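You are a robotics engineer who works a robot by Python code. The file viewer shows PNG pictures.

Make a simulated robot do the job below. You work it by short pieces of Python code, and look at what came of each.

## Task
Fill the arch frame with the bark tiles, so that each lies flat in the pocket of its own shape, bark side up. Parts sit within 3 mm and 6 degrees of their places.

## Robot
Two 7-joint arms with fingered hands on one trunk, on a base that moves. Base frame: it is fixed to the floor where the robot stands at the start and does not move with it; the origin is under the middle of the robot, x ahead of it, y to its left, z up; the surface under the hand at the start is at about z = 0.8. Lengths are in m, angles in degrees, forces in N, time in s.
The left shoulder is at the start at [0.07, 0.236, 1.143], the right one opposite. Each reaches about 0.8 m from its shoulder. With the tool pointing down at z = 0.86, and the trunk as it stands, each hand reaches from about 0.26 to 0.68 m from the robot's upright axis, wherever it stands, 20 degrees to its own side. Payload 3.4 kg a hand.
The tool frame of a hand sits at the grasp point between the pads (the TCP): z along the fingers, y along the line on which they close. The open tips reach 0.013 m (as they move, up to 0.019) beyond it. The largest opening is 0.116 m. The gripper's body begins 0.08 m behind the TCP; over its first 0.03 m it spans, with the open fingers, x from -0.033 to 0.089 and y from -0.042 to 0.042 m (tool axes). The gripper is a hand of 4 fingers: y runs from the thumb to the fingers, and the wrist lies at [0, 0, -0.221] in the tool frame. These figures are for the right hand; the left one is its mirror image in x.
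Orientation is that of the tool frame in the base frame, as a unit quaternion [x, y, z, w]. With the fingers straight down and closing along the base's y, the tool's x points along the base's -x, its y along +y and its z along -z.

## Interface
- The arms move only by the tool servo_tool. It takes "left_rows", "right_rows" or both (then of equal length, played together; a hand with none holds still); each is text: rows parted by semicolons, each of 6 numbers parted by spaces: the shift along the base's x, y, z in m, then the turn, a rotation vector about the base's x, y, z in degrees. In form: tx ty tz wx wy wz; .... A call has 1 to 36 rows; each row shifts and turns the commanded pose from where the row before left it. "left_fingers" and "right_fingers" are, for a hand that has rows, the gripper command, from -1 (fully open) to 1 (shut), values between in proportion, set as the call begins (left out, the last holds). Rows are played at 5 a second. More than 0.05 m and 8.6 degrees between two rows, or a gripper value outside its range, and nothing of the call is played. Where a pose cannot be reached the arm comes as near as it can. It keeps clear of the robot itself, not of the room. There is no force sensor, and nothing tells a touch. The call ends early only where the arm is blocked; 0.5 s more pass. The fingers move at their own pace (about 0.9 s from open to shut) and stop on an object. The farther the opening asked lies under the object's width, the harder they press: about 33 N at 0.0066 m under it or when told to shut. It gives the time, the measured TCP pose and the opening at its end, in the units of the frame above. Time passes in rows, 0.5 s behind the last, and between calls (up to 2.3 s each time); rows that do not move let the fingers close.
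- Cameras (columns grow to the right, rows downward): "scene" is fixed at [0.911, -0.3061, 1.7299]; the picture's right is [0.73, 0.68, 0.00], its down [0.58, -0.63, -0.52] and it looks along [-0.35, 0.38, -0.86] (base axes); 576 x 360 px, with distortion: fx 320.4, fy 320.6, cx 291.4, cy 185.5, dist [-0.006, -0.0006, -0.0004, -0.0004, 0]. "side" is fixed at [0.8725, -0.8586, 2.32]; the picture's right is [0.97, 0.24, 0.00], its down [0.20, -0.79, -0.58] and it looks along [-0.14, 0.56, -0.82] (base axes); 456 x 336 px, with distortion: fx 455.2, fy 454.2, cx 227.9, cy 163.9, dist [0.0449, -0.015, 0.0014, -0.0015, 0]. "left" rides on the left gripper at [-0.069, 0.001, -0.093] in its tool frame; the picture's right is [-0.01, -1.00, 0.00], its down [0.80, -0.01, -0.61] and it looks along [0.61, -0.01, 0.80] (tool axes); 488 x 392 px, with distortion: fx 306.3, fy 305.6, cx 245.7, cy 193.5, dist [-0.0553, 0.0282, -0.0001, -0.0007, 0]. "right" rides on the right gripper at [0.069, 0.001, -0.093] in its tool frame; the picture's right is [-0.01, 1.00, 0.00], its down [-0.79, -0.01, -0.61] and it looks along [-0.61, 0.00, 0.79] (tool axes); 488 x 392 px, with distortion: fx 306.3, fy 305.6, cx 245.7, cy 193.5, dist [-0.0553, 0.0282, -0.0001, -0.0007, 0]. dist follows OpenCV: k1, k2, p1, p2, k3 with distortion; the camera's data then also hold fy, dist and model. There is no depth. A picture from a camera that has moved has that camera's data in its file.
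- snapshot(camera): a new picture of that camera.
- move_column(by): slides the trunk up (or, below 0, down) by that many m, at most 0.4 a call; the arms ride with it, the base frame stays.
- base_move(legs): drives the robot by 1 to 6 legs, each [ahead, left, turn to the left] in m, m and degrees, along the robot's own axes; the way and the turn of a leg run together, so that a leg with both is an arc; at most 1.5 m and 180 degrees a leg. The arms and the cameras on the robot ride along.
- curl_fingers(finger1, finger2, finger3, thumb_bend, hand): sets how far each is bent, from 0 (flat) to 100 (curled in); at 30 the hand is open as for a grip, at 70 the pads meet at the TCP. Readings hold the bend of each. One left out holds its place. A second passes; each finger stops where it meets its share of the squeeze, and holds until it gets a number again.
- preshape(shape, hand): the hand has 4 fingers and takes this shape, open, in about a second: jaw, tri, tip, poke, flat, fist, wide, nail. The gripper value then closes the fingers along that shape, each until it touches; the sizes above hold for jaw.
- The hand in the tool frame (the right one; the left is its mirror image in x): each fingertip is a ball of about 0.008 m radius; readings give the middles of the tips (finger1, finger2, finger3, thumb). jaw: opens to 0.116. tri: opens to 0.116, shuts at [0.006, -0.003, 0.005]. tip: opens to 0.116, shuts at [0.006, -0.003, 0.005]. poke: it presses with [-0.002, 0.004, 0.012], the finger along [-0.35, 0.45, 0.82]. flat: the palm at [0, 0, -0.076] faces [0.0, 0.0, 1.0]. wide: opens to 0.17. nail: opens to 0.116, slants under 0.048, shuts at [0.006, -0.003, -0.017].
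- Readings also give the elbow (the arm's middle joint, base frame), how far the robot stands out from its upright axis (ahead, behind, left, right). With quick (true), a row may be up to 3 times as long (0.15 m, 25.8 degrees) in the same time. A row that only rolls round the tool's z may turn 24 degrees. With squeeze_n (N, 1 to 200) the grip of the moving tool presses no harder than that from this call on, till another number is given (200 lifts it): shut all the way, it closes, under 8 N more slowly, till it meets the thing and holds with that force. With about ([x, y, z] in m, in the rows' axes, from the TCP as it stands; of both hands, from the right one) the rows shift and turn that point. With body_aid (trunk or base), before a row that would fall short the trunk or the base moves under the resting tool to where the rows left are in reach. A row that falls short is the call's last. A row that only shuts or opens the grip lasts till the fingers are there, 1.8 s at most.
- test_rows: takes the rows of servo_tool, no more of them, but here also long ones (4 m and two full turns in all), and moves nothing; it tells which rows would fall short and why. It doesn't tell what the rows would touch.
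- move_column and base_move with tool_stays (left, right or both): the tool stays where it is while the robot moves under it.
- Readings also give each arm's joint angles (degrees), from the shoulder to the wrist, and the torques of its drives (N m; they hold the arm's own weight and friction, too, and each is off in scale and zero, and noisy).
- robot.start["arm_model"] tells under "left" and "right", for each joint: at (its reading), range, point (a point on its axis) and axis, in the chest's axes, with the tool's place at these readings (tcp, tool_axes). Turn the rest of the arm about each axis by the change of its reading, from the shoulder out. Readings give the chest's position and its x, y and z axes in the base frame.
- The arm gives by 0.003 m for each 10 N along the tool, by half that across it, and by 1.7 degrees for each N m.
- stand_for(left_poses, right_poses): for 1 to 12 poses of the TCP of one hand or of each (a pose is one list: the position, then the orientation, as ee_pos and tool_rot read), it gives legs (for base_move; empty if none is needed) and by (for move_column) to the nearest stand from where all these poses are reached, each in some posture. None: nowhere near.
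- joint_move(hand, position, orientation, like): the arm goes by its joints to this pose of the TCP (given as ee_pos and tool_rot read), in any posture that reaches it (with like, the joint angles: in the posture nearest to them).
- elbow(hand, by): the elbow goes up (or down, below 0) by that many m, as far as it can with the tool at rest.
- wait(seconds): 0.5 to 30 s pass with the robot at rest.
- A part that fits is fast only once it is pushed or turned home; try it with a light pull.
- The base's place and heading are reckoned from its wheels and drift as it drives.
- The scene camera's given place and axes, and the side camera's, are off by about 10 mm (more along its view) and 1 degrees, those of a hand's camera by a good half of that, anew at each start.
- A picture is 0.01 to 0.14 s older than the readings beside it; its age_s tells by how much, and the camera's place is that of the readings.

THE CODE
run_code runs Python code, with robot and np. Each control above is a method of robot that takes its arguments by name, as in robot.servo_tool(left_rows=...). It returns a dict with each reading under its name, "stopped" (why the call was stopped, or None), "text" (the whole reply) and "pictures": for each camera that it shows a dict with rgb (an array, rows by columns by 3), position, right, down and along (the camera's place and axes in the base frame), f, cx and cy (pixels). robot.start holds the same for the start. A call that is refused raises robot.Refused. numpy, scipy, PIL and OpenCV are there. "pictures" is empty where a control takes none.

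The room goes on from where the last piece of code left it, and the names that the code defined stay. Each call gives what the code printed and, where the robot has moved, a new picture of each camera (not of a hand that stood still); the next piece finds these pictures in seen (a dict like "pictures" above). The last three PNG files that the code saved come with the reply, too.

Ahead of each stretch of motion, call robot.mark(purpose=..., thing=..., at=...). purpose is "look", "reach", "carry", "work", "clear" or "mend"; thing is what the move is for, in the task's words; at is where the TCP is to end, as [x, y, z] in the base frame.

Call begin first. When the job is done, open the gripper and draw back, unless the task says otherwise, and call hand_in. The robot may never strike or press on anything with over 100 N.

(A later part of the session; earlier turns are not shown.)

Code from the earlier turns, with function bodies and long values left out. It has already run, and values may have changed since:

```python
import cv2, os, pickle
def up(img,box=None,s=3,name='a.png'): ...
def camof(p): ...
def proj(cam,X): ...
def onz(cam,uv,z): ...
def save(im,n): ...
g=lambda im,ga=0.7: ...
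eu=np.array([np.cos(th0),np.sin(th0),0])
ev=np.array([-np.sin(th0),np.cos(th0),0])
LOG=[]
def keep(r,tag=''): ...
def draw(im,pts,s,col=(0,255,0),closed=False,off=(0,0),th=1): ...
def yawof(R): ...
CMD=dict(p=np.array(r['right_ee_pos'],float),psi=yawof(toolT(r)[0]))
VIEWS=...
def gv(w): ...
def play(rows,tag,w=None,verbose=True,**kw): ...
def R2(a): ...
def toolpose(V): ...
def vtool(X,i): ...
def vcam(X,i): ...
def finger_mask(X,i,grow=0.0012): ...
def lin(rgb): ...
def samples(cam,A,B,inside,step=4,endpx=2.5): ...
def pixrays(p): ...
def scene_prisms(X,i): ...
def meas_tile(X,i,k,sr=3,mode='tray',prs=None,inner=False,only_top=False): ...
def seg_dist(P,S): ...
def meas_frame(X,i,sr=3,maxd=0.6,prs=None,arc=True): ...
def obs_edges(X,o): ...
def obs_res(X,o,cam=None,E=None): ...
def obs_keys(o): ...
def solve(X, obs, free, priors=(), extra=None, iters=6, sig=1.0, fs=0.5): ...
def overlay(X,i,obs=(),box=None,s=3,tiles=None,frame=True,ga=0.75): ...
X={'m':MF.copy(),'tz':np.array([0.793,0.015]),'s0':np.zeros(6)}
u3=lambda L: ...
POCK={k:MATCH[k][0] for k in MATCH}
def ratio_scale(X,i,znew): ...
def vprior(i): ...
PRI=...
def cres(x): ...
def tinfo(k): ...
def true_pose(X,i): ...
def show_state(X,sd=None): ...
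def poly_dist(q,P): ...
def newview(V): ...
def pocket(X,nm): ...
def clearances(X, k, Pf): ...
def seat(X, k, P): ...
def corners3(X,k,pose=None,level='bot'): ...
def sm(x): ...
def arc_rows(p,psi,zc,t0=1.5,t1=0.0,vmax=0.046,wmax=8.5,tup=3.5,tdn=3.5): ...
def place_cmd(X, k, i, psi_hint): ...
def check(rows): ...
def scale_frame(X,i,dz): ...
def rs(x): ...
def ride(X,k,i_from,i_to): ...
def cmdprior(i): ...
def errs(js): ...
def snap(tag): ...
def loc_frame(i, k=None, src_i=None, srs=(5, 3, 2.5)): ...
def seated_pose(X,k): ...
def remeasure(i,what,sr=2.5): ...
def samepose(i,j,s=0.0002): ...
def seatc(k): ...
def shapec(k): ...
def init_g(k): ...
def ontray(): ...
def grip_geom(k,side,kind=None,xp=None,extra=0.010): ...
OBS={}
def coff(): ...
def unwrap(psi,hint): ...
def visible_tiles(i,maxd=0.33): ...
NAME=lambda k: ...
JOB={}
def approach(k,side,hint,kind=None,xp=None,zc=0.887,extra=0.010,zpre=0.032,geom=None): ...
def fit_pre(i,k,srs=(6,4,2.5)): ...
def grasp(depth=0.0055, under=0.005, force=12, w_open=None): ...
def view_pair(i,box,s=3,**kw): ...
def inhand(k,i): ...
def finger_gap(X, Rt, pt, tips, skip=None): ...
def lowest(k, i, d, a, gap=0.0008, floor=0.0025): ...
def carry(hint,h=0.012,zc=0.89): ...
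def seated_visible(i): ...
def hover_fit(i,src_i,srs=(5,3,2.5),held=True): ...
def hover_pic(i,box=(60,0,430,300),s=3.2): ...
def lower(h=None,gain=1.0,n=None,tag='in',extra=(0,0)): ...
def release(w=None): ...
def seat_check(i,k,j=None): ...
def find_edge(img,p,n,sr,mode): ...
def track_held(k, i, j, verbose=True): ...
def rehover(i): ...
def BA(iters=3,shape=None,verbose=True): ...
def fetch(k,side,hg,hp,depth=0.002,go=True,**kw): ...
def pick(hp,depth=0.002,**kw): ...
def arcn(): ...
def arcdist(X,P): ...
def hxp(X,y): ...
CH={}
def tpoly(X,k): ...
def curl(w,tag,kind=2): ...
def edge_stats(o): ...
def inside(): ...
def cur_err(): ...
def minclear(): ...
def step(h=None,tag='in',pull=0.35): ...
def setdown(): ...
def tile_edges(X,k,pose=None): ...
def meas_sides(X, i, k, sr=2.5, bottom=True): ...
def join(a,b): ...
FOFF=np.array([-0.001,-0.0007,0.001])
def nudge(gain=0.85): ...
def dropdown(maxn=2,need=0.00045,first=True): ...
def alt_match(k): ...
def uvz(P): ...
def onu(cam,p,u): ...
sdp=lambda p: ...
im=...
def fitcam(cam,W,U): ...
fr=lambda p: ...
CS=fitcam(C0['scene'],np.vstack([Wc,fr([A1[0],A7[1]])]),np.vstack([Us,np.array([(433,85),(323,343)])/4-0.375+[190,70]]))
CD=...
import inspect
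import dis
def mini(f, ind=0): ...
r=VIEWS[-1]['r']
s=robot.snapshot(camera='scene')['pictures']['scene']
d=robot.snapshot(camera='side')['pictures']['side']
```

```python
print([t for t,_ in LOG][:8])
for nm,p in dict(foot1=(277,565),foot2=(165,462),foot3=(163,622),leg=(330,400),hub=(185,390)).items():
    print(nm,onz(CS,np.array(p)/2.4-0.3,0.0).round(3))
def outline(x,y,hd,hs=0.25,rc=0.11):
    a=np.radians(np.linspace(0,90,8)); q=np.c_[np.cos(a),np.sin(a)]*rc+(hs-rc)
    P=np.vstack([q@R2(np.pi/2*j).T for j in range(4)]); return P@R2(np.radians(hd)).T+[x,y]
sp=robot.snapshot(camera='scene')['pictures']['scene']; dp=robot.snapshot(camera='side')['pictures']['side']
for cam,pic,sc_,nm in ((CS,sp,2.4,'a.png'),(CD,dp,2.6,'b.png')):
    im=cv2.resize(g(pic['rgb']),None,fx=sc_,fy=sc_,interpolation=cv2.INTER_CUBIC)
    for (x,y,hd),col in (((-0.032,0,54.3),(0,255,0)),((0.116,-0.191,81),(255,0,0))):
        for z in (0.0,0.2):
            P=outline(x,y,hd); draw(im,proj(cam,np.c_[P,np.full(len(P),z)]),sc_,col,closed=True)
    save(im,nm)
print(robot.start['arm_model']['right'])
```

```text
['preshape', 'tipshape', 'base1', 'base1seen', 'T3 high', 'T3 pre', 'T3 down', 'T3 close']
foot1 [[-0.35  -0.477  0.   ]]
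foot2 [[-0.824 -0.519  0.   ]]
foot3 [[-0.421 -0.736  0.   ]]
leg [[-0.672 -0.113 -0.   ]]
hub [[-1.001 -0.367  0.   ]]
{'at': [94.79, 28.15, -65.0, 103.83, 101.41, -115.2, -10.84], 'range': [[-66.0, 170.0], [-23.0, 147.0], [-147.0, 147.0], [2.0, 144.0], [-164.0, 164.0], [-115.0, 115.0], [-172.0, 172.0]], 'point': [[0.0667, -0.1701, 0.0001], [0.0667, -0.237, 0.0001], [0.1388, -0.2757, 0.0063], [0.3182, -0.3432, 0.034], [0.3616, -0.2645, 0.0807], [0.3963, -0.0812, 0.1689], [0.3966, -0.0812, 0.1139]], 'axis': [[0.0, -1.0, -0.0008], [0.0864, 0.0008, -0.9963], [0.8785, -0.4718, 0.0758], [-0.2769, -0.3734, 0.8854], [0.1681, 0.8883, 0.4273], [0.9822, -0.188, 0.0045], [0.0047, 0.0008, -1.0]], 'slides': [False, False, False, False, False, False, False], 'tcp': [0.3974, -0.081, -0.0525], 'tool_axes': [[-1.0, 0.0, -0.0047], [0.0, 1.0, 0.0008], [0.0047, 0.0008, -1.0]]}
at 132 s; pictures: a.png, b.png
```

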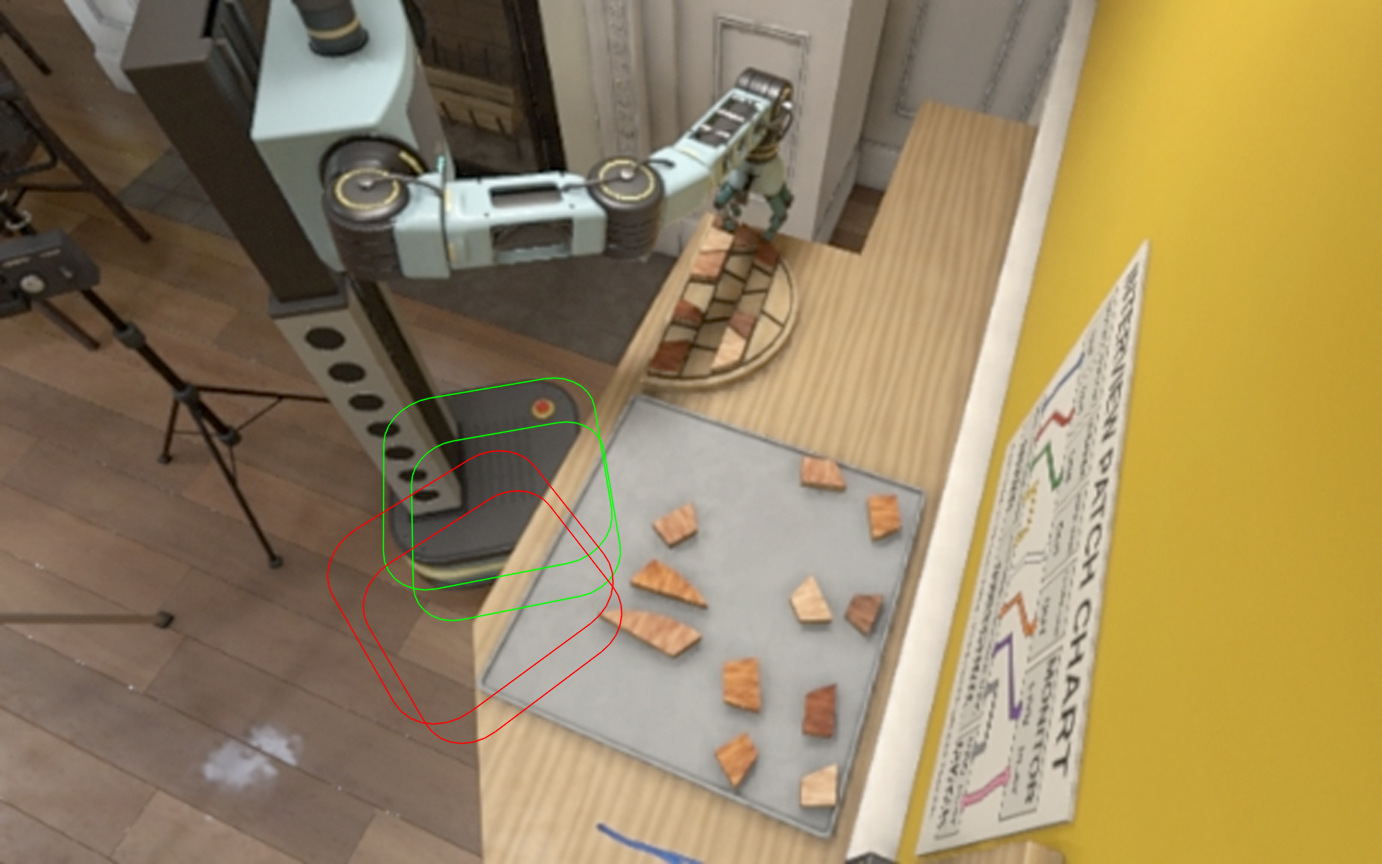

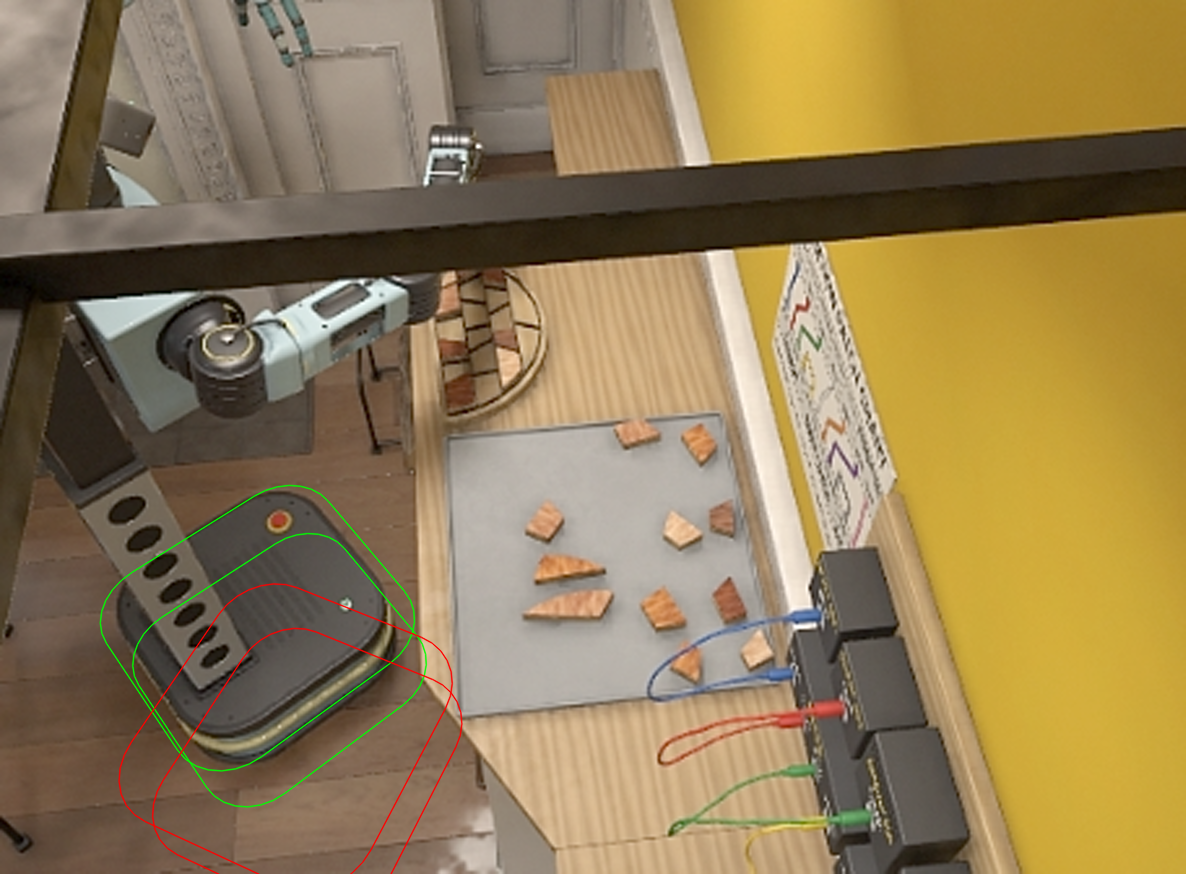

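```python
import linecache
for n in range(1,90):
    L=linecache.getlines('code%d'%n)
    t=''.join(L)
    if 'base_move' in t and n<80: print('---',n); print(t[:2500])
print(LOG[2][1]['text'][-600:])
```

```text
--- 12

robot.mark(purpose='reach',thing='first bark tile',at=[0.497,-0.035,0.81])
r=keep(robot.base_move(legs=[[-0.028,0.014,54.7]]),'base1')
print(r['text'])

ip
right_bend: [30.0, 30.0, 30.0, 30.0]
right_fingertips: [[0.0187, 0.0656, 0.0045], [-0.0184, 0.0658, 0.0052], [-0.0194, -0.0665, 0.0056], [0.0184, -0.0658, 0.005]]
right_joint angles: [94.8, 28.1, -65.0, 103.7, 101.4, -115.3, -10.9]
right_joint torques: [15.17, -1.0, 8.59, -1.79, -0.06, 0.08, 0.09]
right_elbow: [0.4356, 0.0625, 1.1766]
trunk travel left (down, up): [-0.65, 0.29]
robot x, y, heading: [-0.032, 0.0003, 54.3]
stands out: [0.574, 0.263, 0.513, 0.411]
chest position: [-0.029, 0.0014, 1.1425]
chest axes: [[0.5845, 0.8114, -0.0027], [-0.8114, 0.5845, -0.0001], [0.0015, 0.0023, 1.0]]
at 132 s; pictures: none, as the robot has not moved
```

```python
G=grip_geom(17,-1); print({k:G[k] for k in ('kind','psi','w','own','near')})
rows=check(arc_rows([0.402,0.165,0.92],48,0.92,t0=1.5,t1=0,tup=4))
robot.mark(purpose='reach',thing=NAME(17),at=[round(float(v),3) for v in (*G['xy'],X['tz'].sum())])
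iA=newview(play(rows,'toward tray',w=G['w']+0.010))
r0=VIEWS[iA]['r']; x0,y0,h0=r0['robot x, y, heading']; th=np.radians(81-h0)
dl=R2(-np.radians(h0))@(np.array([0.116,-0.191])-[x0,y0]); Vm=np.array([[np.sin(th),np.cos(th)-1],[1-np.cos(th),np.sin(th)]])/th
leg=np.r_[np.linalg.solve(Vm,dl),np.degrees(th)].round(3).tolist(); print(leg)
assert r0['stopped'] is None
rb=keep(robot.base_move(legs=[leg]),'base2')
print({k:v for k,v in rb.items() if k not in('pictures','text') and not k.startswith('left_j')}); print(list(rb['pictures']))
```

```text
{'kind': 4, 'psi': np.float64(-47.440672255911615), 'w': np.float64(0.0414515124244822), 'own': array([-0.00243422, -0.00256584, -0.00253966, -0.00244808]), 'near': (12, np.float64(0.028149874040097278))}
67 toward tray t 136.0 stopped None cmd [0.402 0.165 0.92 ] 48.0 | ee-cmd mm [-1.3 -1.8  0.7] rot [-0.15  0.06  0.01] w 0.0508 q [83.4, 70.9, -82.7, 126.1, 88.8, -92.0, -28.8]
[-0.122, -0.211, 26.7]
{'stopped': None, 't': 138.4, 'left_ee_pos': [-0.1401, 0.3297, 1.1285], 'left_tool_rot': [-0.652, 0.759, -0.001, 0.0], 'left_grip_width': 0.1162, 'left_shape': 'jaw', 'left_bend': [30.0, 30.0, 30.0, 30.0], 'left_fingertips': [[-0.0192, 0.0661, 0.0058], [0.0194, 0.0661, 0.0051], [0.0192, -0.0666, 0.0048], [-0.0195, -0.0663, 0.0047]], 'left_elbow': [-0.2943, 0.1006, 1.2175], 'right_ee_pos': [0.4251, 0.1493, 0.9209], 'right_tool_rot': [-0.605, 0.796, 0.0, 0.0], 'right_grip_width': 0.0508, 'right_shape': 'tip', 'right_bend': [53.0, 53.0, 52.0, 52.0], 'right_fingertips': [[0.0191, 0.033, 0.0043], [-0.0183, 0.033, 0.0054], [-0.0192, -0.0331, 0.0048], [0.0186, -0.0345, 0.0054]], 'right_joint angles': [83.3, 70.9, -82.6, 126.0, 88.9, -92.1, -28.4], 'right_joint torques': [10.44, 0.58, 8.81, -1.17, -0.02, -0.03, 0.04], 'right_elbow': [0.6253, -0.0821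, 1.1338], 'trunk travel left (down, up)': [-0.649, 0.291], 'robot x, y, heading': [0.1164, -0.1965, 81.2], 'stands out': [0.574, 0.263, 0.512, 0.55], 'chest position': [0.116, -0.1903, 1.1412], 'chest axes': [[0.1527, 0.9883, -0.0027], [-0.9883, 0.1527, -0.0004], [0.0001, 0.0027, 1.0]]}
[]
at 138 s; pictures: scene, right, left, side
```

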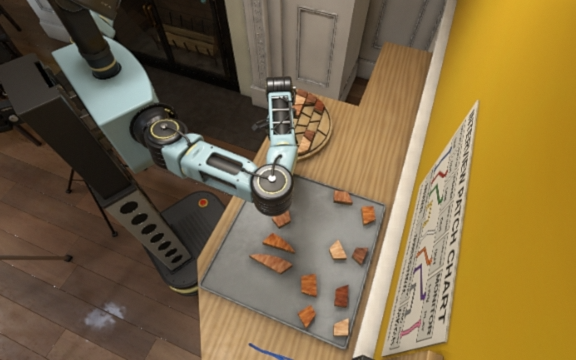

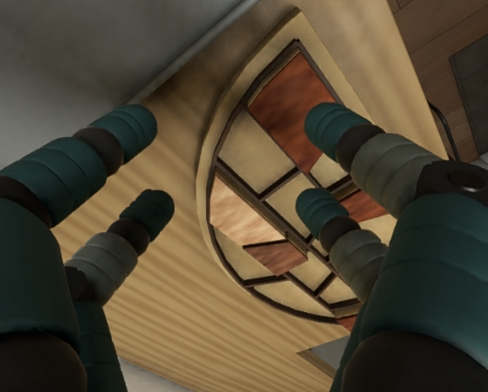

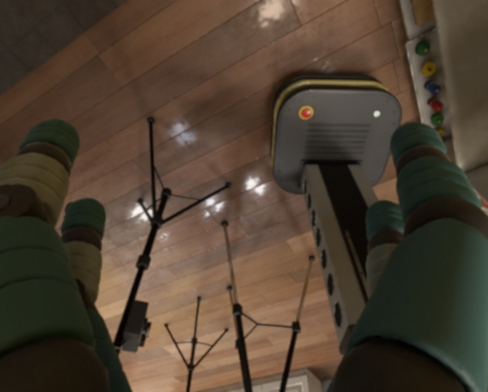

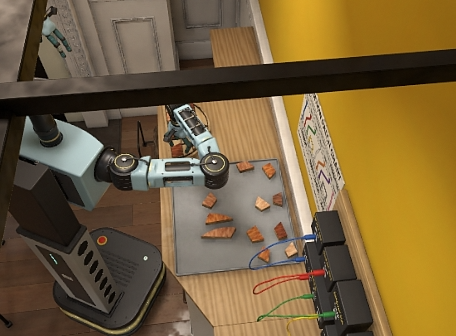

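```python
errs([iA])
STAND=2
pic=robot.snapshot(camera='right')['pictures']['right']
V=dict(tag='stand2',stand=2,cam=camof(pic),r=rb,cmd=None); VIEWS.append(V); iB=newview(V)
Ra,pa=toolpose(VIEWS[iA]); Rb_,pb=toolpose(V); dyaw=yawof(Rb_)-yawof(Ra)
e=pa-VIEWS[iA]['cmd'][0]; e[:2]=R2(np.radians(dyaw))@e[:2]
CMD['p']=pb-e; CMD['psi']=VIEWS[iA]['cmd'][1]+dyaw; V['cmd']=(CMD['p'].copy(),CMD['psi']); print(CMD,dyaw)
X['s2']=np.zeros(6); X['co2']=np.zeros(6)
print(X['co1'],X['s0'])
save(overlay(X,iB,[],s=2.6),'a.png')
```

```text
67 toward tray fit [-1.46 -1.89 -0.13] [0.04 0.2  0.05] cam [-1.46 -1.89 -0.13] [0.04 0.2  0.05] ee [-1.3 -1.8  0.7] [-0.0302, 0.0021, 1.1411]
{'p': array([0.42459537, 0.15108715, 0.92084848]), 'psi': np.float64(74.48556705897735)} 26.485567058977338
[-0.00079329 -0.00070301  0.00081139 -0.00110816  0.00060764 -0.00098138] [-5.89995992e-04 -2.19246616e-03 -4.66837512e-05  4.98458703e-04
 -6.49548361e-04 -5.71512483e-03]
at 138 s; pictures: a.png
```

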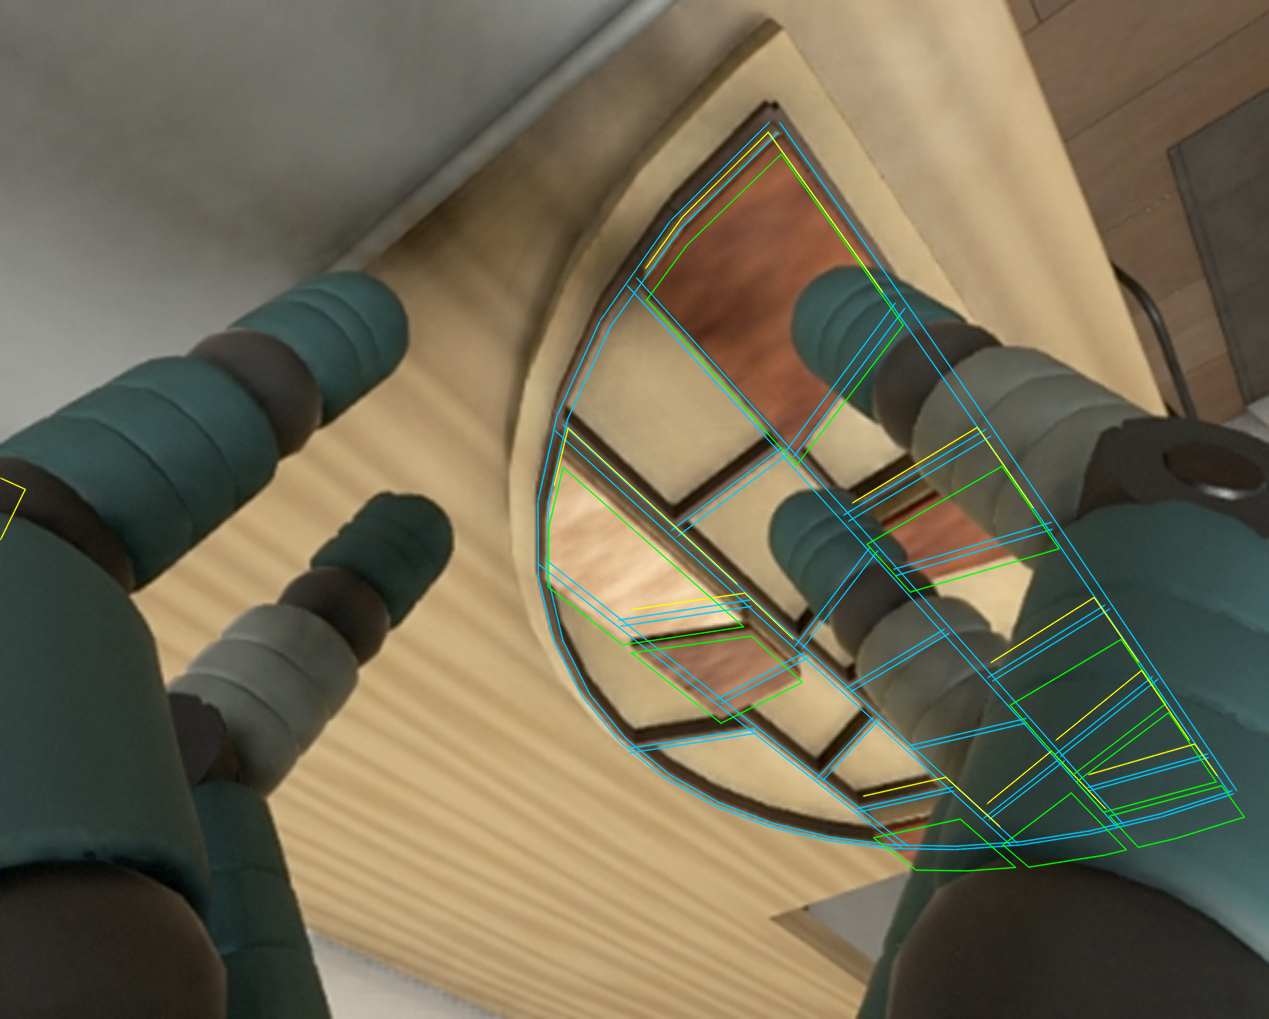

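```python
cam=vcam(X,iB); zt=X['fp'][3]+X['fr'][1]
dd=[onz(cam,np.array(m)/2.6-0.3,zt)[0]-onz(cam,np.array(a)/2.6-0.3,zt)[0] for m,a in (((775,122),(772,105)),((678,530),(675,513)),((637,750),(636,738)))]
print(np.round(dd,4)); X['s2'][:2]=np.mean(dd,0)[:2]
JOB['k']=None; sv=seated_visible(iB); print(sv)
for sr in (5,4,3,2.5):
    remeasure(iB,['f']+sv,sr); o=[OBS[(iB,w)] for w in ['f']+sv]
    sdv=solve(X,o,{'s2':None,'v%d'%iB:None},[vprior(iB),('s2',0,np.array([.02,.02,.001,.001,.001,.02]))],sig=0.7)
    rf=np.concatenate([obs_res(X,b) for b in o if b]); print(sr,len(rf),np.median(np.abs(rf)).round(2),(X['s2']*1e3).round(2),(X['v%d'%iB]*1e3).round(2),(sdv['s2']*1e3).round(2))
save(view_pair(iB,(150,0,488,392),3),'a.png')
```

```text
[[0.     0.0035 0.    ]
 [0.0008 0.0065 0.    ]
 [0.0018 0.0074 0.    ]]
[8, 10, 15]
5 269 0.22 [ 0.57  3.48 -0.36  0.03 -0.12  0.97] [ 0.    0.01 -0.23  0.19 -0.39  0.01] [1.03 1.03 0.66 0.92 0.98 2.29]
4 247 0.19 [ 0.57  3.41 -0.48  0.21 -0.16  1.05] [ 0.    0.01 -0.31  0.92 -0.49  0.01] [1.03 1.03 0.66 0.92 0.97 2.25]
3 249 0.19 [ 0.59  3.41 -0.53  0.25 -0.17  1.06] [ 0.    0.01 -0.34  1.12 -0.5   0.01] [1.03 1.03 0.65 0.92 0.97 2.25]
2.5 250 0.19 [ 0.57  3.4  -0.55  0.26 -0.18  0.89] [ 0.    0.01 -0.35  1.14 -0.57  0.01] [1.02 1.03 0.65 0.92 0.97 2.24]
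at 138 s; pictures: a.png
```

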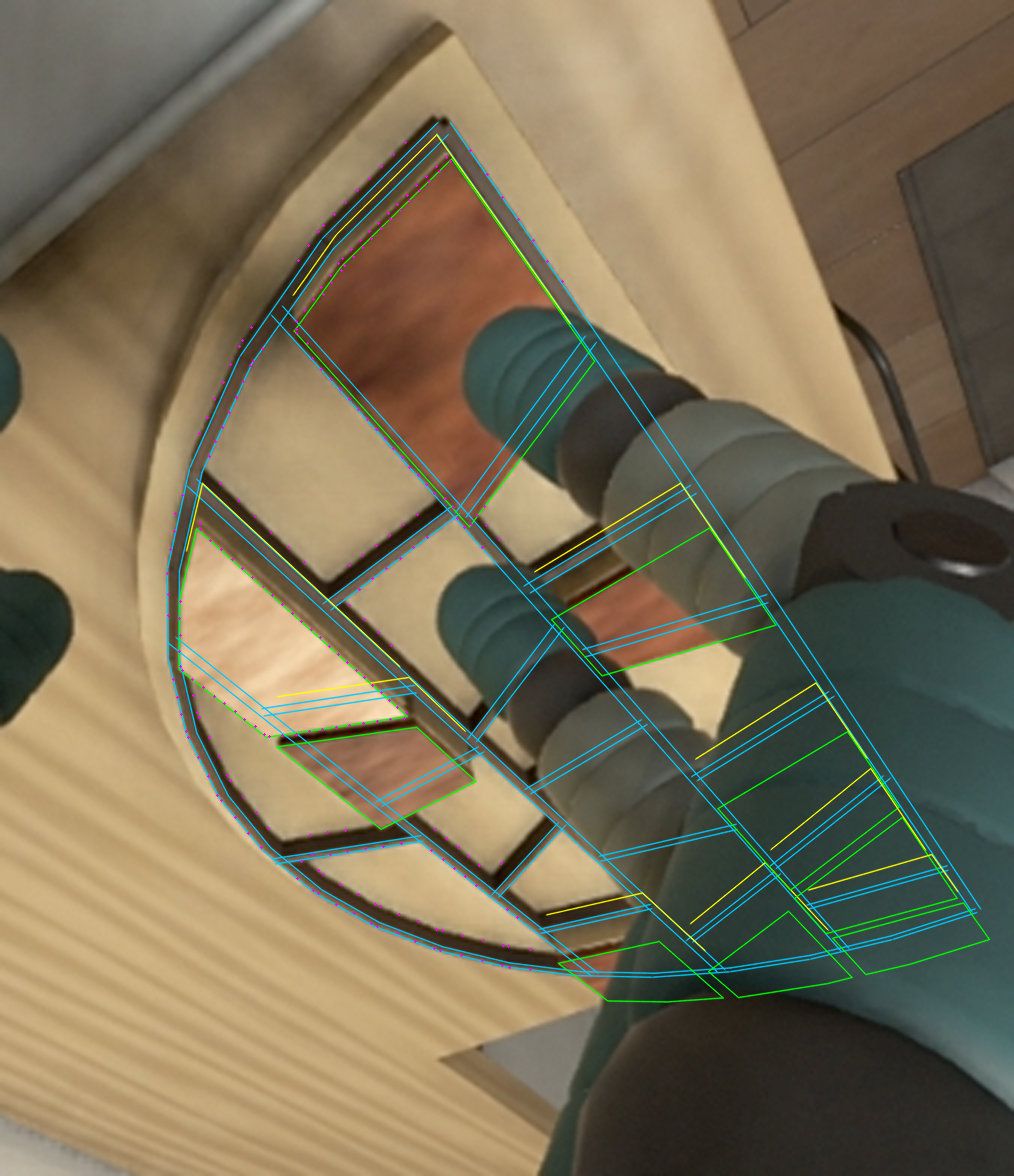

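```python
sh=np.r_[X['s2'][:2],0]; CMD['p']=CMD['p']+sh; VIEWS[iB]['cmd']=(CMD['p'].copy(),CMD['psi'])
PRI.append(('s2',X['s2'].copy(),np.array([.003,.003,.001,.002,.002,.005])))
X['co2']=X['co1'].copy(); X['co2'][2]=0.0003
errs([iB])
def carry(hint,h=0.012,zc=0.89):
    k,i=JOB['k'],JOB['close']; d,a,cl,_=place_cmd(X,k,i,hint); Rt,pt=vtool(X,i)
    hl=lowest(k,i,d,a); h=max(h,hl+0.004)
    tgt=pt+d+[0,0,h]-FOFF; psi=unwrap(yawof(Rt)+a,hint)
    rows=check(arc_rows(tgt,psi,zc,t0=2,t1=2,tdn=4))
    robot.mark(purpose='carry',thing=NAME(k),at=(pt+d+[0,0,hl]).round(3).tolist())
    JOB['hint']=hint
    return hover_fit(newview(play(rows,'T%d hover'%k)),i,srs=(8,5,3,2.5))
FOFF1=FOFF.copy(); FOFF=np.array([-0.0005,-0.001,0.0003])
fetch(17,-1,-47,-65.5,depth=0.002,go=False,zc=0.905)
i=JOB['pre']; errs([i]); print(alt_match(17), VIEWS[i]['r']['right_elbow'], uvz(np.array([VIEWS[i]['r']['right_elbow']])), (X['s2']*1e3).round(2),(X['co2']*1e3).round(2))
```

```text
68 stand2 fit [-0.52 -2.43 -1.04] [-0.04  0.1   0.1 ] cam [-1.03 -5.74 -0.13] [-0.12  0.14  0.05] ee [-0.1 -5.2  0.1] [0.116, -0.1903, 1.1412]
69 T17 pre t 143.5 stopped None cmd [ 0.7761 -0.1088  0.8567] -47.44 | ee-cmd mm [-0.5 -6.5  1.3] rot [ 0.21 -0.09  0.16] w 0.0508 q [80.7, 125.7, -97.7, 97.9, 93.4, -74.0, 9.9]
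T17 A4 w 41.5 clear 0.79 sd 0.04 rms 0.12 n 147 | off [-1.3  2.3] yaw 0.1 own [-2.5 -2.5 -2.5 -2.5] near T12 28.0 tz [0.8058 0.0192]
stopped before the grip
69 T17 pre fit [ 0.3  -2.8  -0.22] [ 0.12 -0.04  0.23] cam [-1.15 -6.56 -0.08] [ 0.2  -0.    0.25] ee [-0.5 -6.5  1.3] [0.1168, -0.1929, 1.1412]
[(np.float64(0.19), 'A4'), (np.float64(2.6), 'B3'), (np.float64(5.11), 'B2')] [0.5766, -0.3336, 1.1618] [[ 0.4188 -0.5181  1.1618]] [ 0.97  3.46 -0.57 -0.02 -0.88  0.74] [-0.11 -2.55 -0.56  0.75  0.19  3.09]
at 143 s; pictures: scene, right, side, a.png
```

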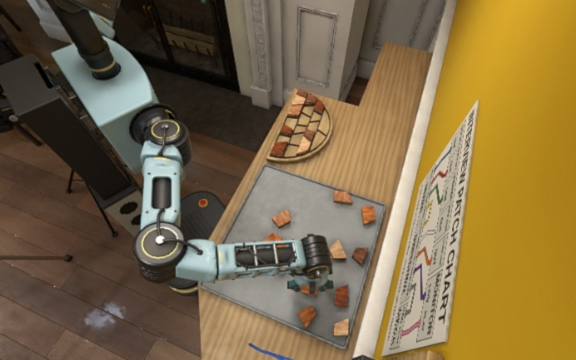

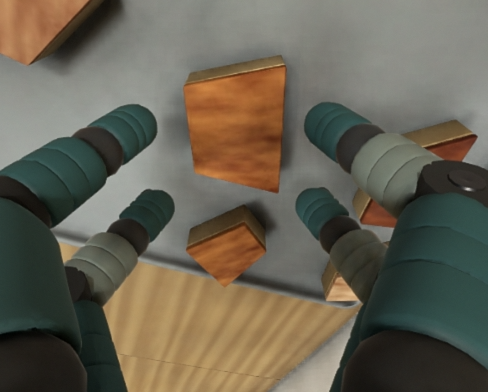

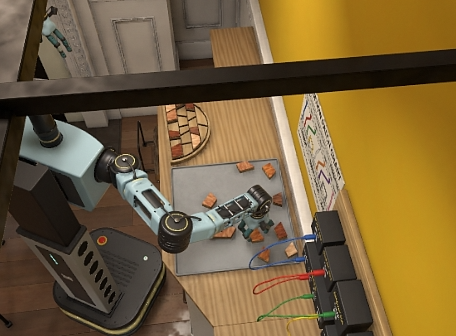

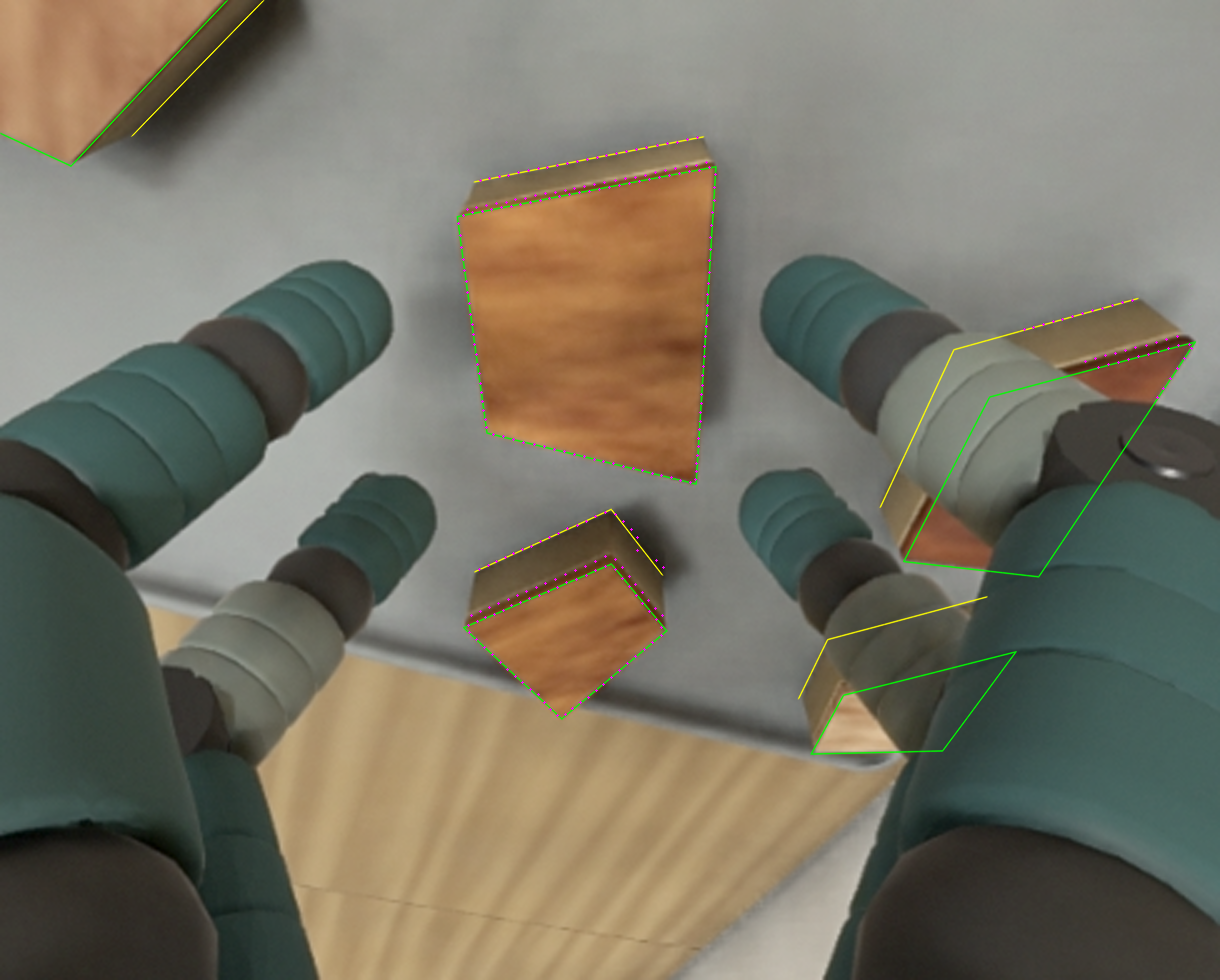

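```python
FOFF=np.array([-0.0005,-0.0022,-0.0005])
pick(-65.5,0.002)
```

```text
70 T17 down t 144.6 stopped None cmd [ 0.7748 -0.1065  0.8272] -47.37 | ee-cmd mm [-0.  -5.4  0.8] rot [0.15 0.06 0.08] w 0.0508 q [80.7, 123.6, -102.7, 96.6, 93.0, -69.1, 10.4]
71 T17 close t 145.6 stopped None cmd [ 0.7748 -0.1065  0.8272] -47.37 | ee-cmd mm [ 0.1 -5.6  0.8] rot [ 0.21 -0.09  0.08] w 0.0389 q [80.7, 123.7, -102.7, 96.6, 93.0, -69.0, 10.4]
shift mm [-0.04 -0.17] deg 0.37 rms 0.32 clear 0.78 sd 0.04 mid [-1.51 -0.05  1.6 ] tilt x -0.02 y -0.10 yaw -0.51 tips [[0.0194, 0.0254, 0.0043], [-0.0195, 0.0256, 0.0035], [-0.0195, -0.0255, 0.0041], [0.0187, -0.0261, 0.0029]]
72 T17 hover t 150.2 stopped None cmd [0.3351 0.2997 0.8574] -65.89 | ee-cmd mm [-1.5 -6.8  0.2] rot [0.12 0.19 0.23] w 0.0384 q [79.6, 34.6, -86.9, 87.8, 81.5, -86.5, 110.0]
  free tilt 0.1 deg, score 80 against 78
  frame n 350 med 0.15 sd [0.04 0.05 0.08] | held was mid [-1.51 -0.05  1.6 ] tilt x -0.02 y -0.10 yaw -0.51 now mid [-1.24  0.19  1.36] tilt x 0.04 y -0.59 yaw -0.11 med 0.19
  to go [  1.41   0.93 -12.76] deg -0.04 lowest 7.5 clear now [[-0.9, -0.9], [0.0, 0.1], [2.4, 2.4], [0.7, 0.8]] min -0.94
72 T17 hover fit [-1.78 -3.45 -0.23] [0.12 0.18 0.44] cam [-1.44 -5.54 -0.46] [0.18 0.12 0.22] ee [-1.5 -6.8  0.2] [0.1148, -0.1895, 1.1429]
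at 150 s; pictures: scene, right, side, a.png
```

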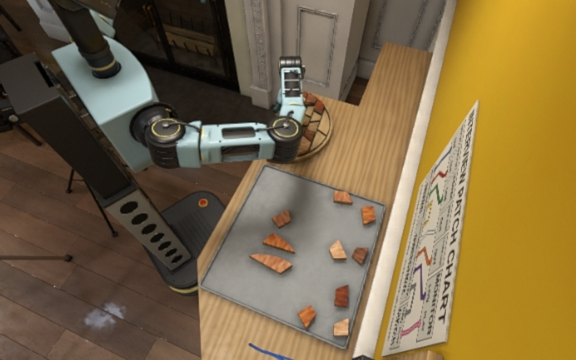

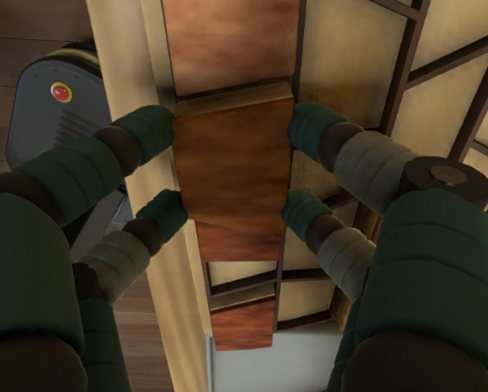

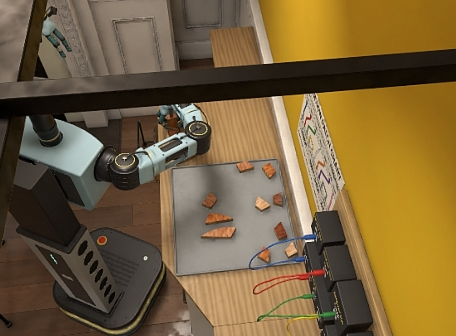

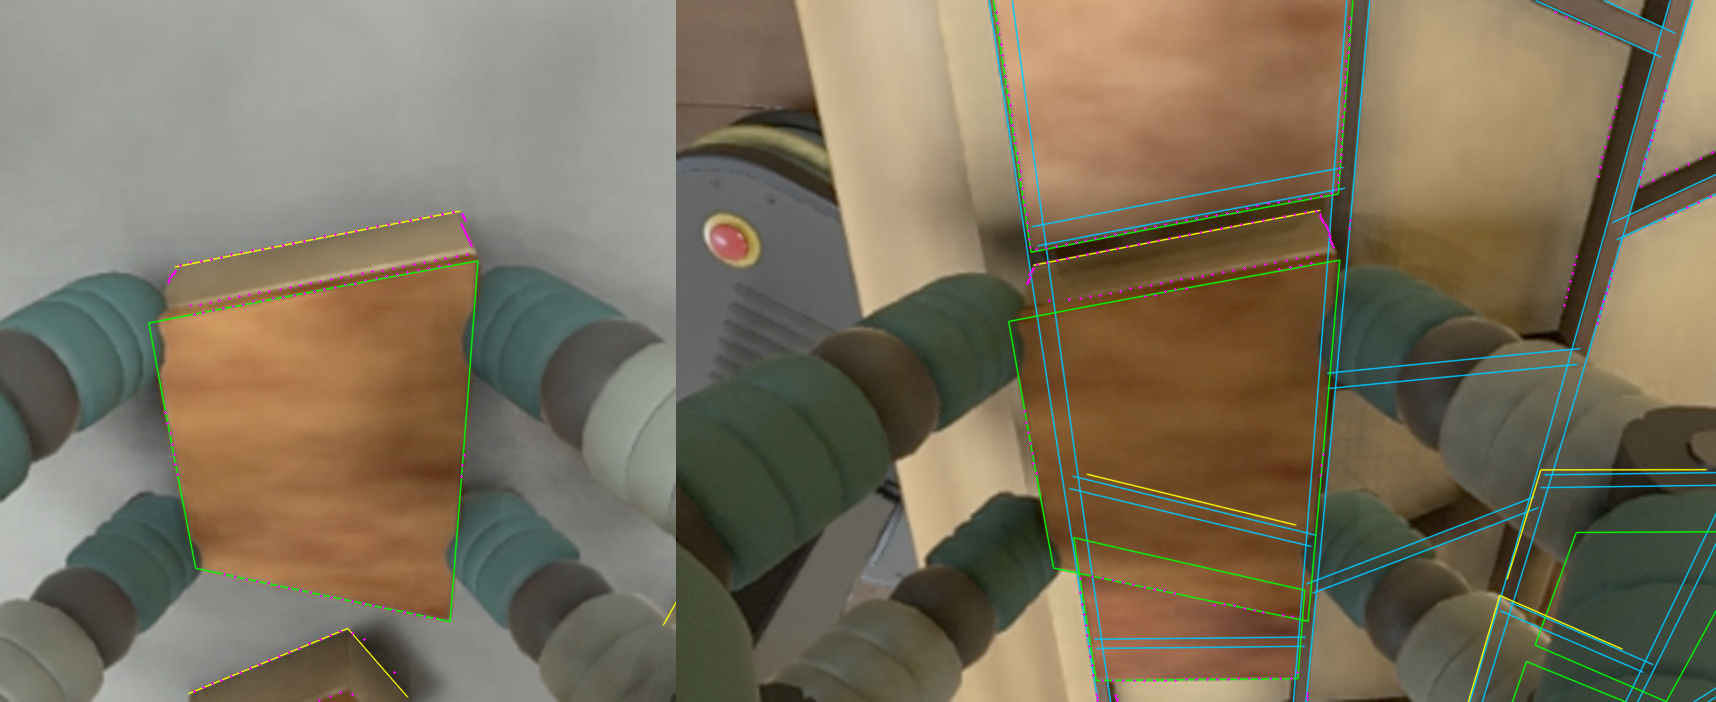

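```python
i=JOB['last']; Rt,pt=vtool(X,i); tips=VIEWS[i]['r']['right_fingertips']
for h in (0.002,0.003,0.004,0.005,0.0075):
    p=pt+JOB['d']+[0,0,h]
    print(h,[round(finger_gap(X,Rt,p,[f],17)*1e3,2) for f in tips],'over rib %.1f'%((p[2]-0.0142-X['fp'][3]-X['fr'][1])*1e3))
```

```text
0.002 [np.float64(6.62), np.float64(12.79), np.float64(0.01), np.float64(0.1)] over rib 1.3
0.003 [np.float64(6.62), np.float64(12.86), np.float64(0.01), np.float64(0.1)] over rib 2.3
0.004 [np.float64(6.62), np.float64(12.86), np.float64(0.01), np.float64(0.1)] over rib 3.3
0.005 [np.float64(6.63), np.float64(12.86), np.float64(0.02), np.float64(0.12)] over rib 4.3
0.0075 [np.float64(6.91), np.float64(13.04), np.float64(0.51), np.float64(0.66)] over rib 6.8
at 150 s; pictures: none, as the robot has not moved
```

```python
def setdown(h=None):
    ims=[]
    if np.linalg.norm(JOB['d'][:2])>0.0007:
        i=step(0.0088,'hover2'); ims.append(hover_pic(i,(150,0,330,250),2.6))
        if np.linalg.norm(JOB['d'][:2])>0.0013 or JOB['tilted']: save(np.hstack(ims),'a.png'); return
    i=step(h); ims.append(hover_pic(i,(150,0,330,250),2.6))
    if inside(): i=release(); ims.append(hover_pic(i,(150,0,330,250),2.6))
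    save(np.hstack(ims),'a.png')
FOFF=np.array([-0.0013,-0.003,-0.0003])
setdown(0.0035)
```

```text
73 T17 hover2 t 151.7 stopped None cmd [0.3363 0.3005 0.8534] -65.93 | ee-cmd mm [-1.6 -5.5 -0.7] rot [0.12 0.19 0.27] w 0.0384 q [79.2, 34.8, -87.0, 87.6, 81.2, -86.0, 109.7]
  free tilt 0.1 deg, score 92 against 90
  frame n 379 med 0.13 sd [0.04 0.05 0.08] | held was mid [-1.51 -0.05  1.6 ] tilt x -0.02 y -0.10 yaw -0.51 now mid [-1.24  0.18  1.31] tilt x 0.31 y -0.73 yaw -0.11 med 0.10
  to go [-0.73  0.54 -8.4 ] deg -0.04 lowest 8.0 clear now [[1.2, 1.2], [0.1, 0.2], [0.3, 0.3], [1.6, 1.7]] min 0.15
73 T17 hover2 fit [-0.79 -3.9  -0.68] [0.15 0.18 0.48] cam [-1.03 -4.85 -1.32] [0.23 0.06 0.41] ee [-1.6 -5.5 -0.7] [0.1148, -0.1894, 1.1429]
74 T17 in t 152.4 stopped None cmd [0.3357 0.3007 0.8485] -65.98 | ee-cmd mm [-0.4 -7.2 -0.9] rot [ 0.12  0.19 -0.2 ] w 0.0384 q [78.7, 34.5, -87.2, 87.1, 80.8, -85.6, 110.1]
  free tilt 0.1 deg, score 62 against 61
  frame n 359 med 0.13 sd [0.04 0.04 0.07] | held was mid [-1.51 -0.05  1.6 ] tilt x -0.02 y -0.10 yaw -0.51 now mid [-1.23  0.13  1.4 ] tilt x -0.19 y -0.47 yaw -0.13 med 0.21
  to go [-0.58  0.56 -3.11] deg 0.45 lowest 7.5 clear now [[1.2, 0.9], [0.3, -0.0], [0.8, 0.2], [1.8, 1.5]] min -0.02
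74 T17 in fit [-0.48 -3.98 -0.98] [0.05 0.2  0.02] cam [-1.22 -5.93 -0.31] [ 0.16  0.17 -0.06] ee [-0.4 -7.2 -0.9] [0.1148, -0.1894, 1.1429]
  underside over floor [3.3 3.4 2.9 2.9]
75 T17 open t 153.4 stopped None cmd [0.3357 0.3007 0.8485] -65.98 | ee-cmd mm [-0.4 -7.2 -0.7] rot [ 0.28  0.23 -0.2 ] w 0.0517 q [78.7, 34.6, -87.2, 87.2, 80.8, -85.6, 110.0]
  seated? corner heights [-0.1  0.1 -0.1 -0.3] sd z 0.18 shift [ 0.6 -0.5] med 0.20 n [23 24 34 30  0  0  0  0  0  0  0 25] clear [[0.9, 1.1], [0.1, 0.4], [0.4, 0.6], [1.4, 1.7]]
  moved on release [-0.01  0.01 -3.21]
  as flat: med 0.22 clear [[1.0, 1.2], [0.2, 0.5], [0.2, 0.5], [1.3, 1.6]]
at 153 s; pictures: scene, right, side, a.png
```

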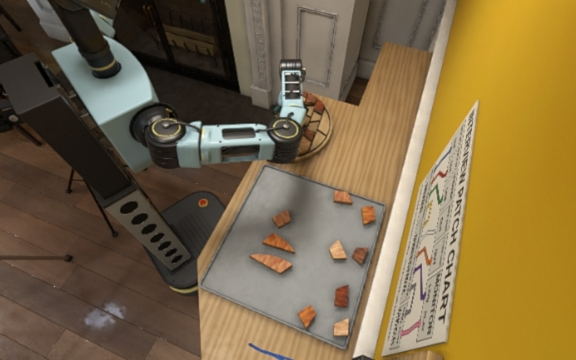

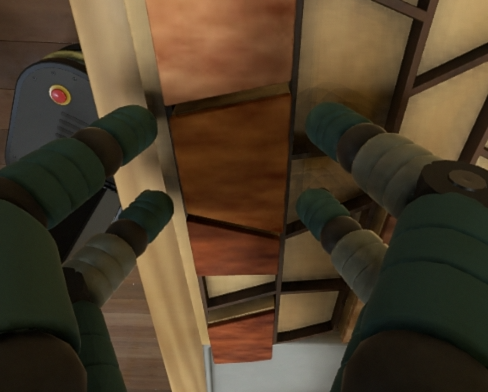

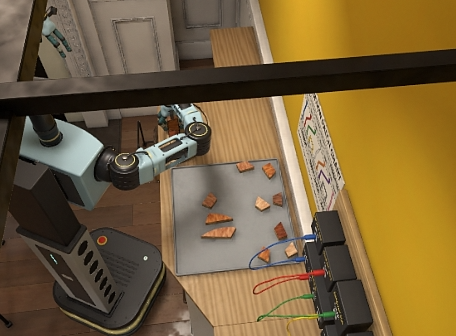

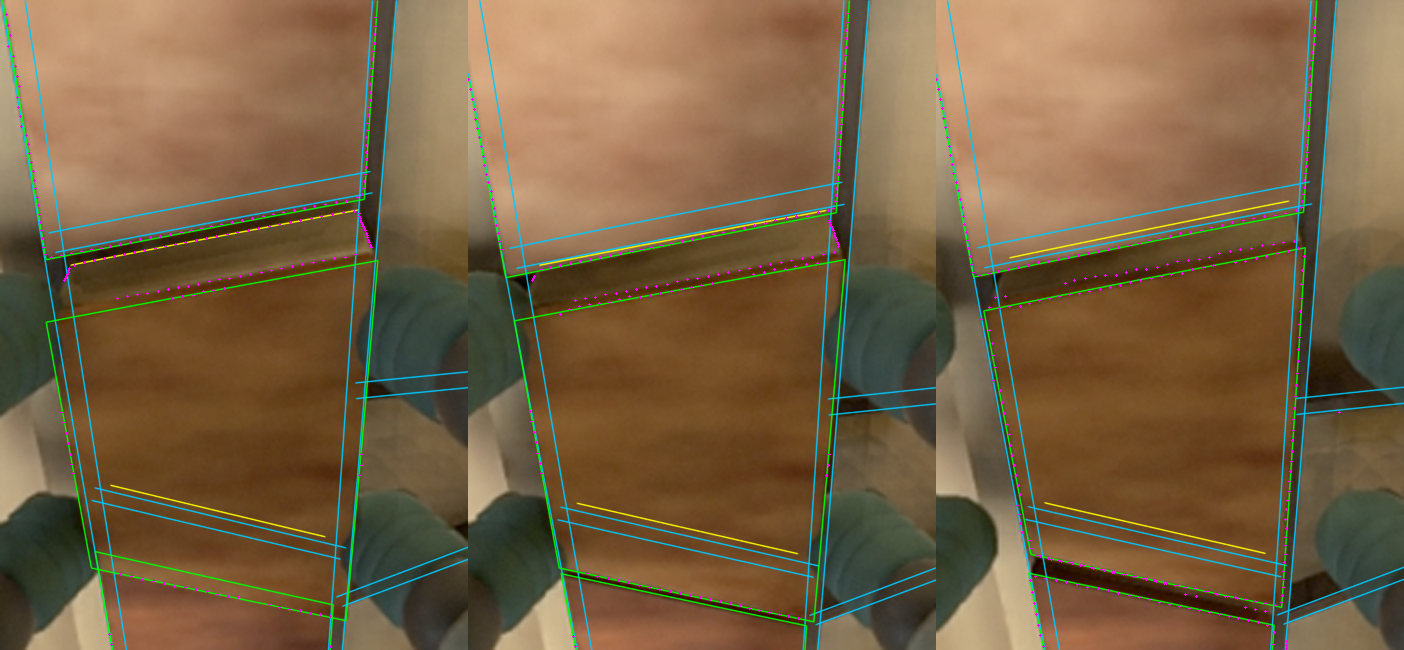

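```python
FOFF=np.array([-0.001,-0.0038,-0.0006])
def bendy(y): return float(70-2*y/0.116*40)
def curl2(yf,yt,tag,kind=2,**more):
    # yf, yt: how far the pad on the +y side and that on the -y side stand from the tool's middle plane
    kw=dict(finger1=bendy(yf),thumb_bend=bendy(yt)) if kind==2 else dict(finger2=bendy(yf),finger3=bendy(yt)); kw.update(more)
    r=keep(robot.curl_fingers(hand='right',**kw),tag); pic=robot.snapshot(camera='right')['pictures']['right']
    V=dict(tag=tag,stand=STAND,cam=camof(pic),r=r,cmd=(CMD['p'].copy(),CMD['psi'])); VIEWS.append(V)
    print(len(VIEWS)-1,tag,'t',r['t'],'stopped',r['stopped'],'w',r['right_grip_width'],'bend',r['right_bend']); return V
def curl(w,tag,kind=2):
    if 'close' in tag: w=w+0.002; yc=JOB.get('yc',0)
    else:
        k,j=JOB['k'],JOB['last']; Rt,pt=vtool(X,j); L=(corners3(X,k,VIEWS[j]['tiles'][k],'top')-pt)@Rt
        f=VIEWS[j]['r']['right_fingertips']; yc=(L[:,1].max()+L[:,1].min())/2 if (len(L)==4 and 'wedge' not in JOB) else ((f[0][1]+f[3][1])/2 if kind==2 else (f[1][1]+f[2][1])/2)
    return curl2(w/2+yc,w/2-yc,tag,kind)
G=grip_geom(19,-1); print({k:G[k] for k in ('kind','psi','w','own','near','xp')}, uvz(np.c_[G['tips'],np.zeros(4)]))
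fetch(19,-1,-16,-65.5,depth=0.0015)
print(alt_match(19),uvz(np.array([VIEWS[JOB['pre']]['r']['right_elbow']])))
```

```text
{'kind': 2, 'psi': np.float64(-17.04818364247356), 'w': np.float64(0.04142290843560789), 'own': array([-0.00250409,  0.00584113,  0.02126336, -0.00249211]), 'near': (20, np.float64(0.015057045118952533)), 'xp': np.float64(0.0)} [[ 0.6886 -0.4851  0.    ]
 [ 0.7186 -0.5086  0.    ]
 [ 0.7601 -0.4555  0.    ]
 [ 0.7302 -0.432   0.    ]]
76 T19 pre t 158.6 stopped None cmd [ 0.8448 -0.1768  0.8572] -17.05 | ee-cmd mm [-0.9 -6.7  0.4] rot [ 0.03  0.23 -0.2 ] w 0.0518 q [81.9, 123.0, -99.7, 76.5, 98.6, -75.2, -39.6]
T19 A6 w 41.5 clear 0.77 sd 0.02 rms 0.12 n 139 | off [ 0.2 -0.2] yaw -0.2 own [-2.5  5.6 21.4 -2.5] near T20 14.9 tz [0.8057 0.0192]
77 T19 down t 159.9 stopped None cmd [ 0.8449 -0.177   0.8275] -17.25 | ee-cmd mm [-2.  -6.6 -0.8] rot [0.05 0.34 0.  ] w 0.0518 q [85.5, 121.6, -106.3, 74.9, 98.0, -71.4, -39.9]
78 T19 close t 161.3 stopped None w 0.0387 bend [57.0, 52.0, 52.0, 58.0]
shift mm [-0.37 -0.84] deg 0.09 rms 0.26 clear 0.77 sd 0.01 mid [18.57 -0.13  2.37] tilt x -0.66 y -0.27 yaw 0.12 tips [[0.0183, 0.0267, 0.0055], [-0.0192, 0.0339, 0.0041], [-0.0189, -0.034, 0.0041], [0.019, -0.0269, 0.0055]]
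79 T19 hover t 166.4 stopped None cmd [0.3794 0.2061 0.8579] -65.33 | ee-cmd mm [-1.  -5.3  0.2] rot [-0.16 -0.03  0.24] w 0.0388 q [78.2, 54.9, -87.1, 113.7, 81.0, -86.5, 115.2]
  free tilt 0.0 deg, score 109 against 109
  frame n 267 med 0.23 sd [0.06 0.05 0.1 ] | held was mid [18.57 -0.13  2.37] tilt x -0.66 y -0.27 yaw 0.12 now mid [18.62  0.21  2.3 ] tilt x -0.47 y -0.39 yaw 0.08 med 0.24
  to go [  0.55  -0.93 -11.76] deg -0.42 lowest 2.0 clear now [[0.4, 0.7], [1.7, 2.0], [0.9, 1.2], [-0.5, -0.1]] min -0.45
79 T19 hover fit [-1.81 -2.97 -0.8 ] [-0.1   0.05  0.38] cam [-1.57 -5.02 -0.55] [-0.11 -0.06  0.38] ee [-1.  -5.3  0.2] [0.1155, -0.1916, 1.1373]
[(np.float64(0.21), 'A6'), (np.float64(2.2), 'B4'), (np.float64(5.13), 'A2')] [[ 0.4296 -0.5138  1.1524]]
at 166 s; pictures: scene, right, side, a.png
```

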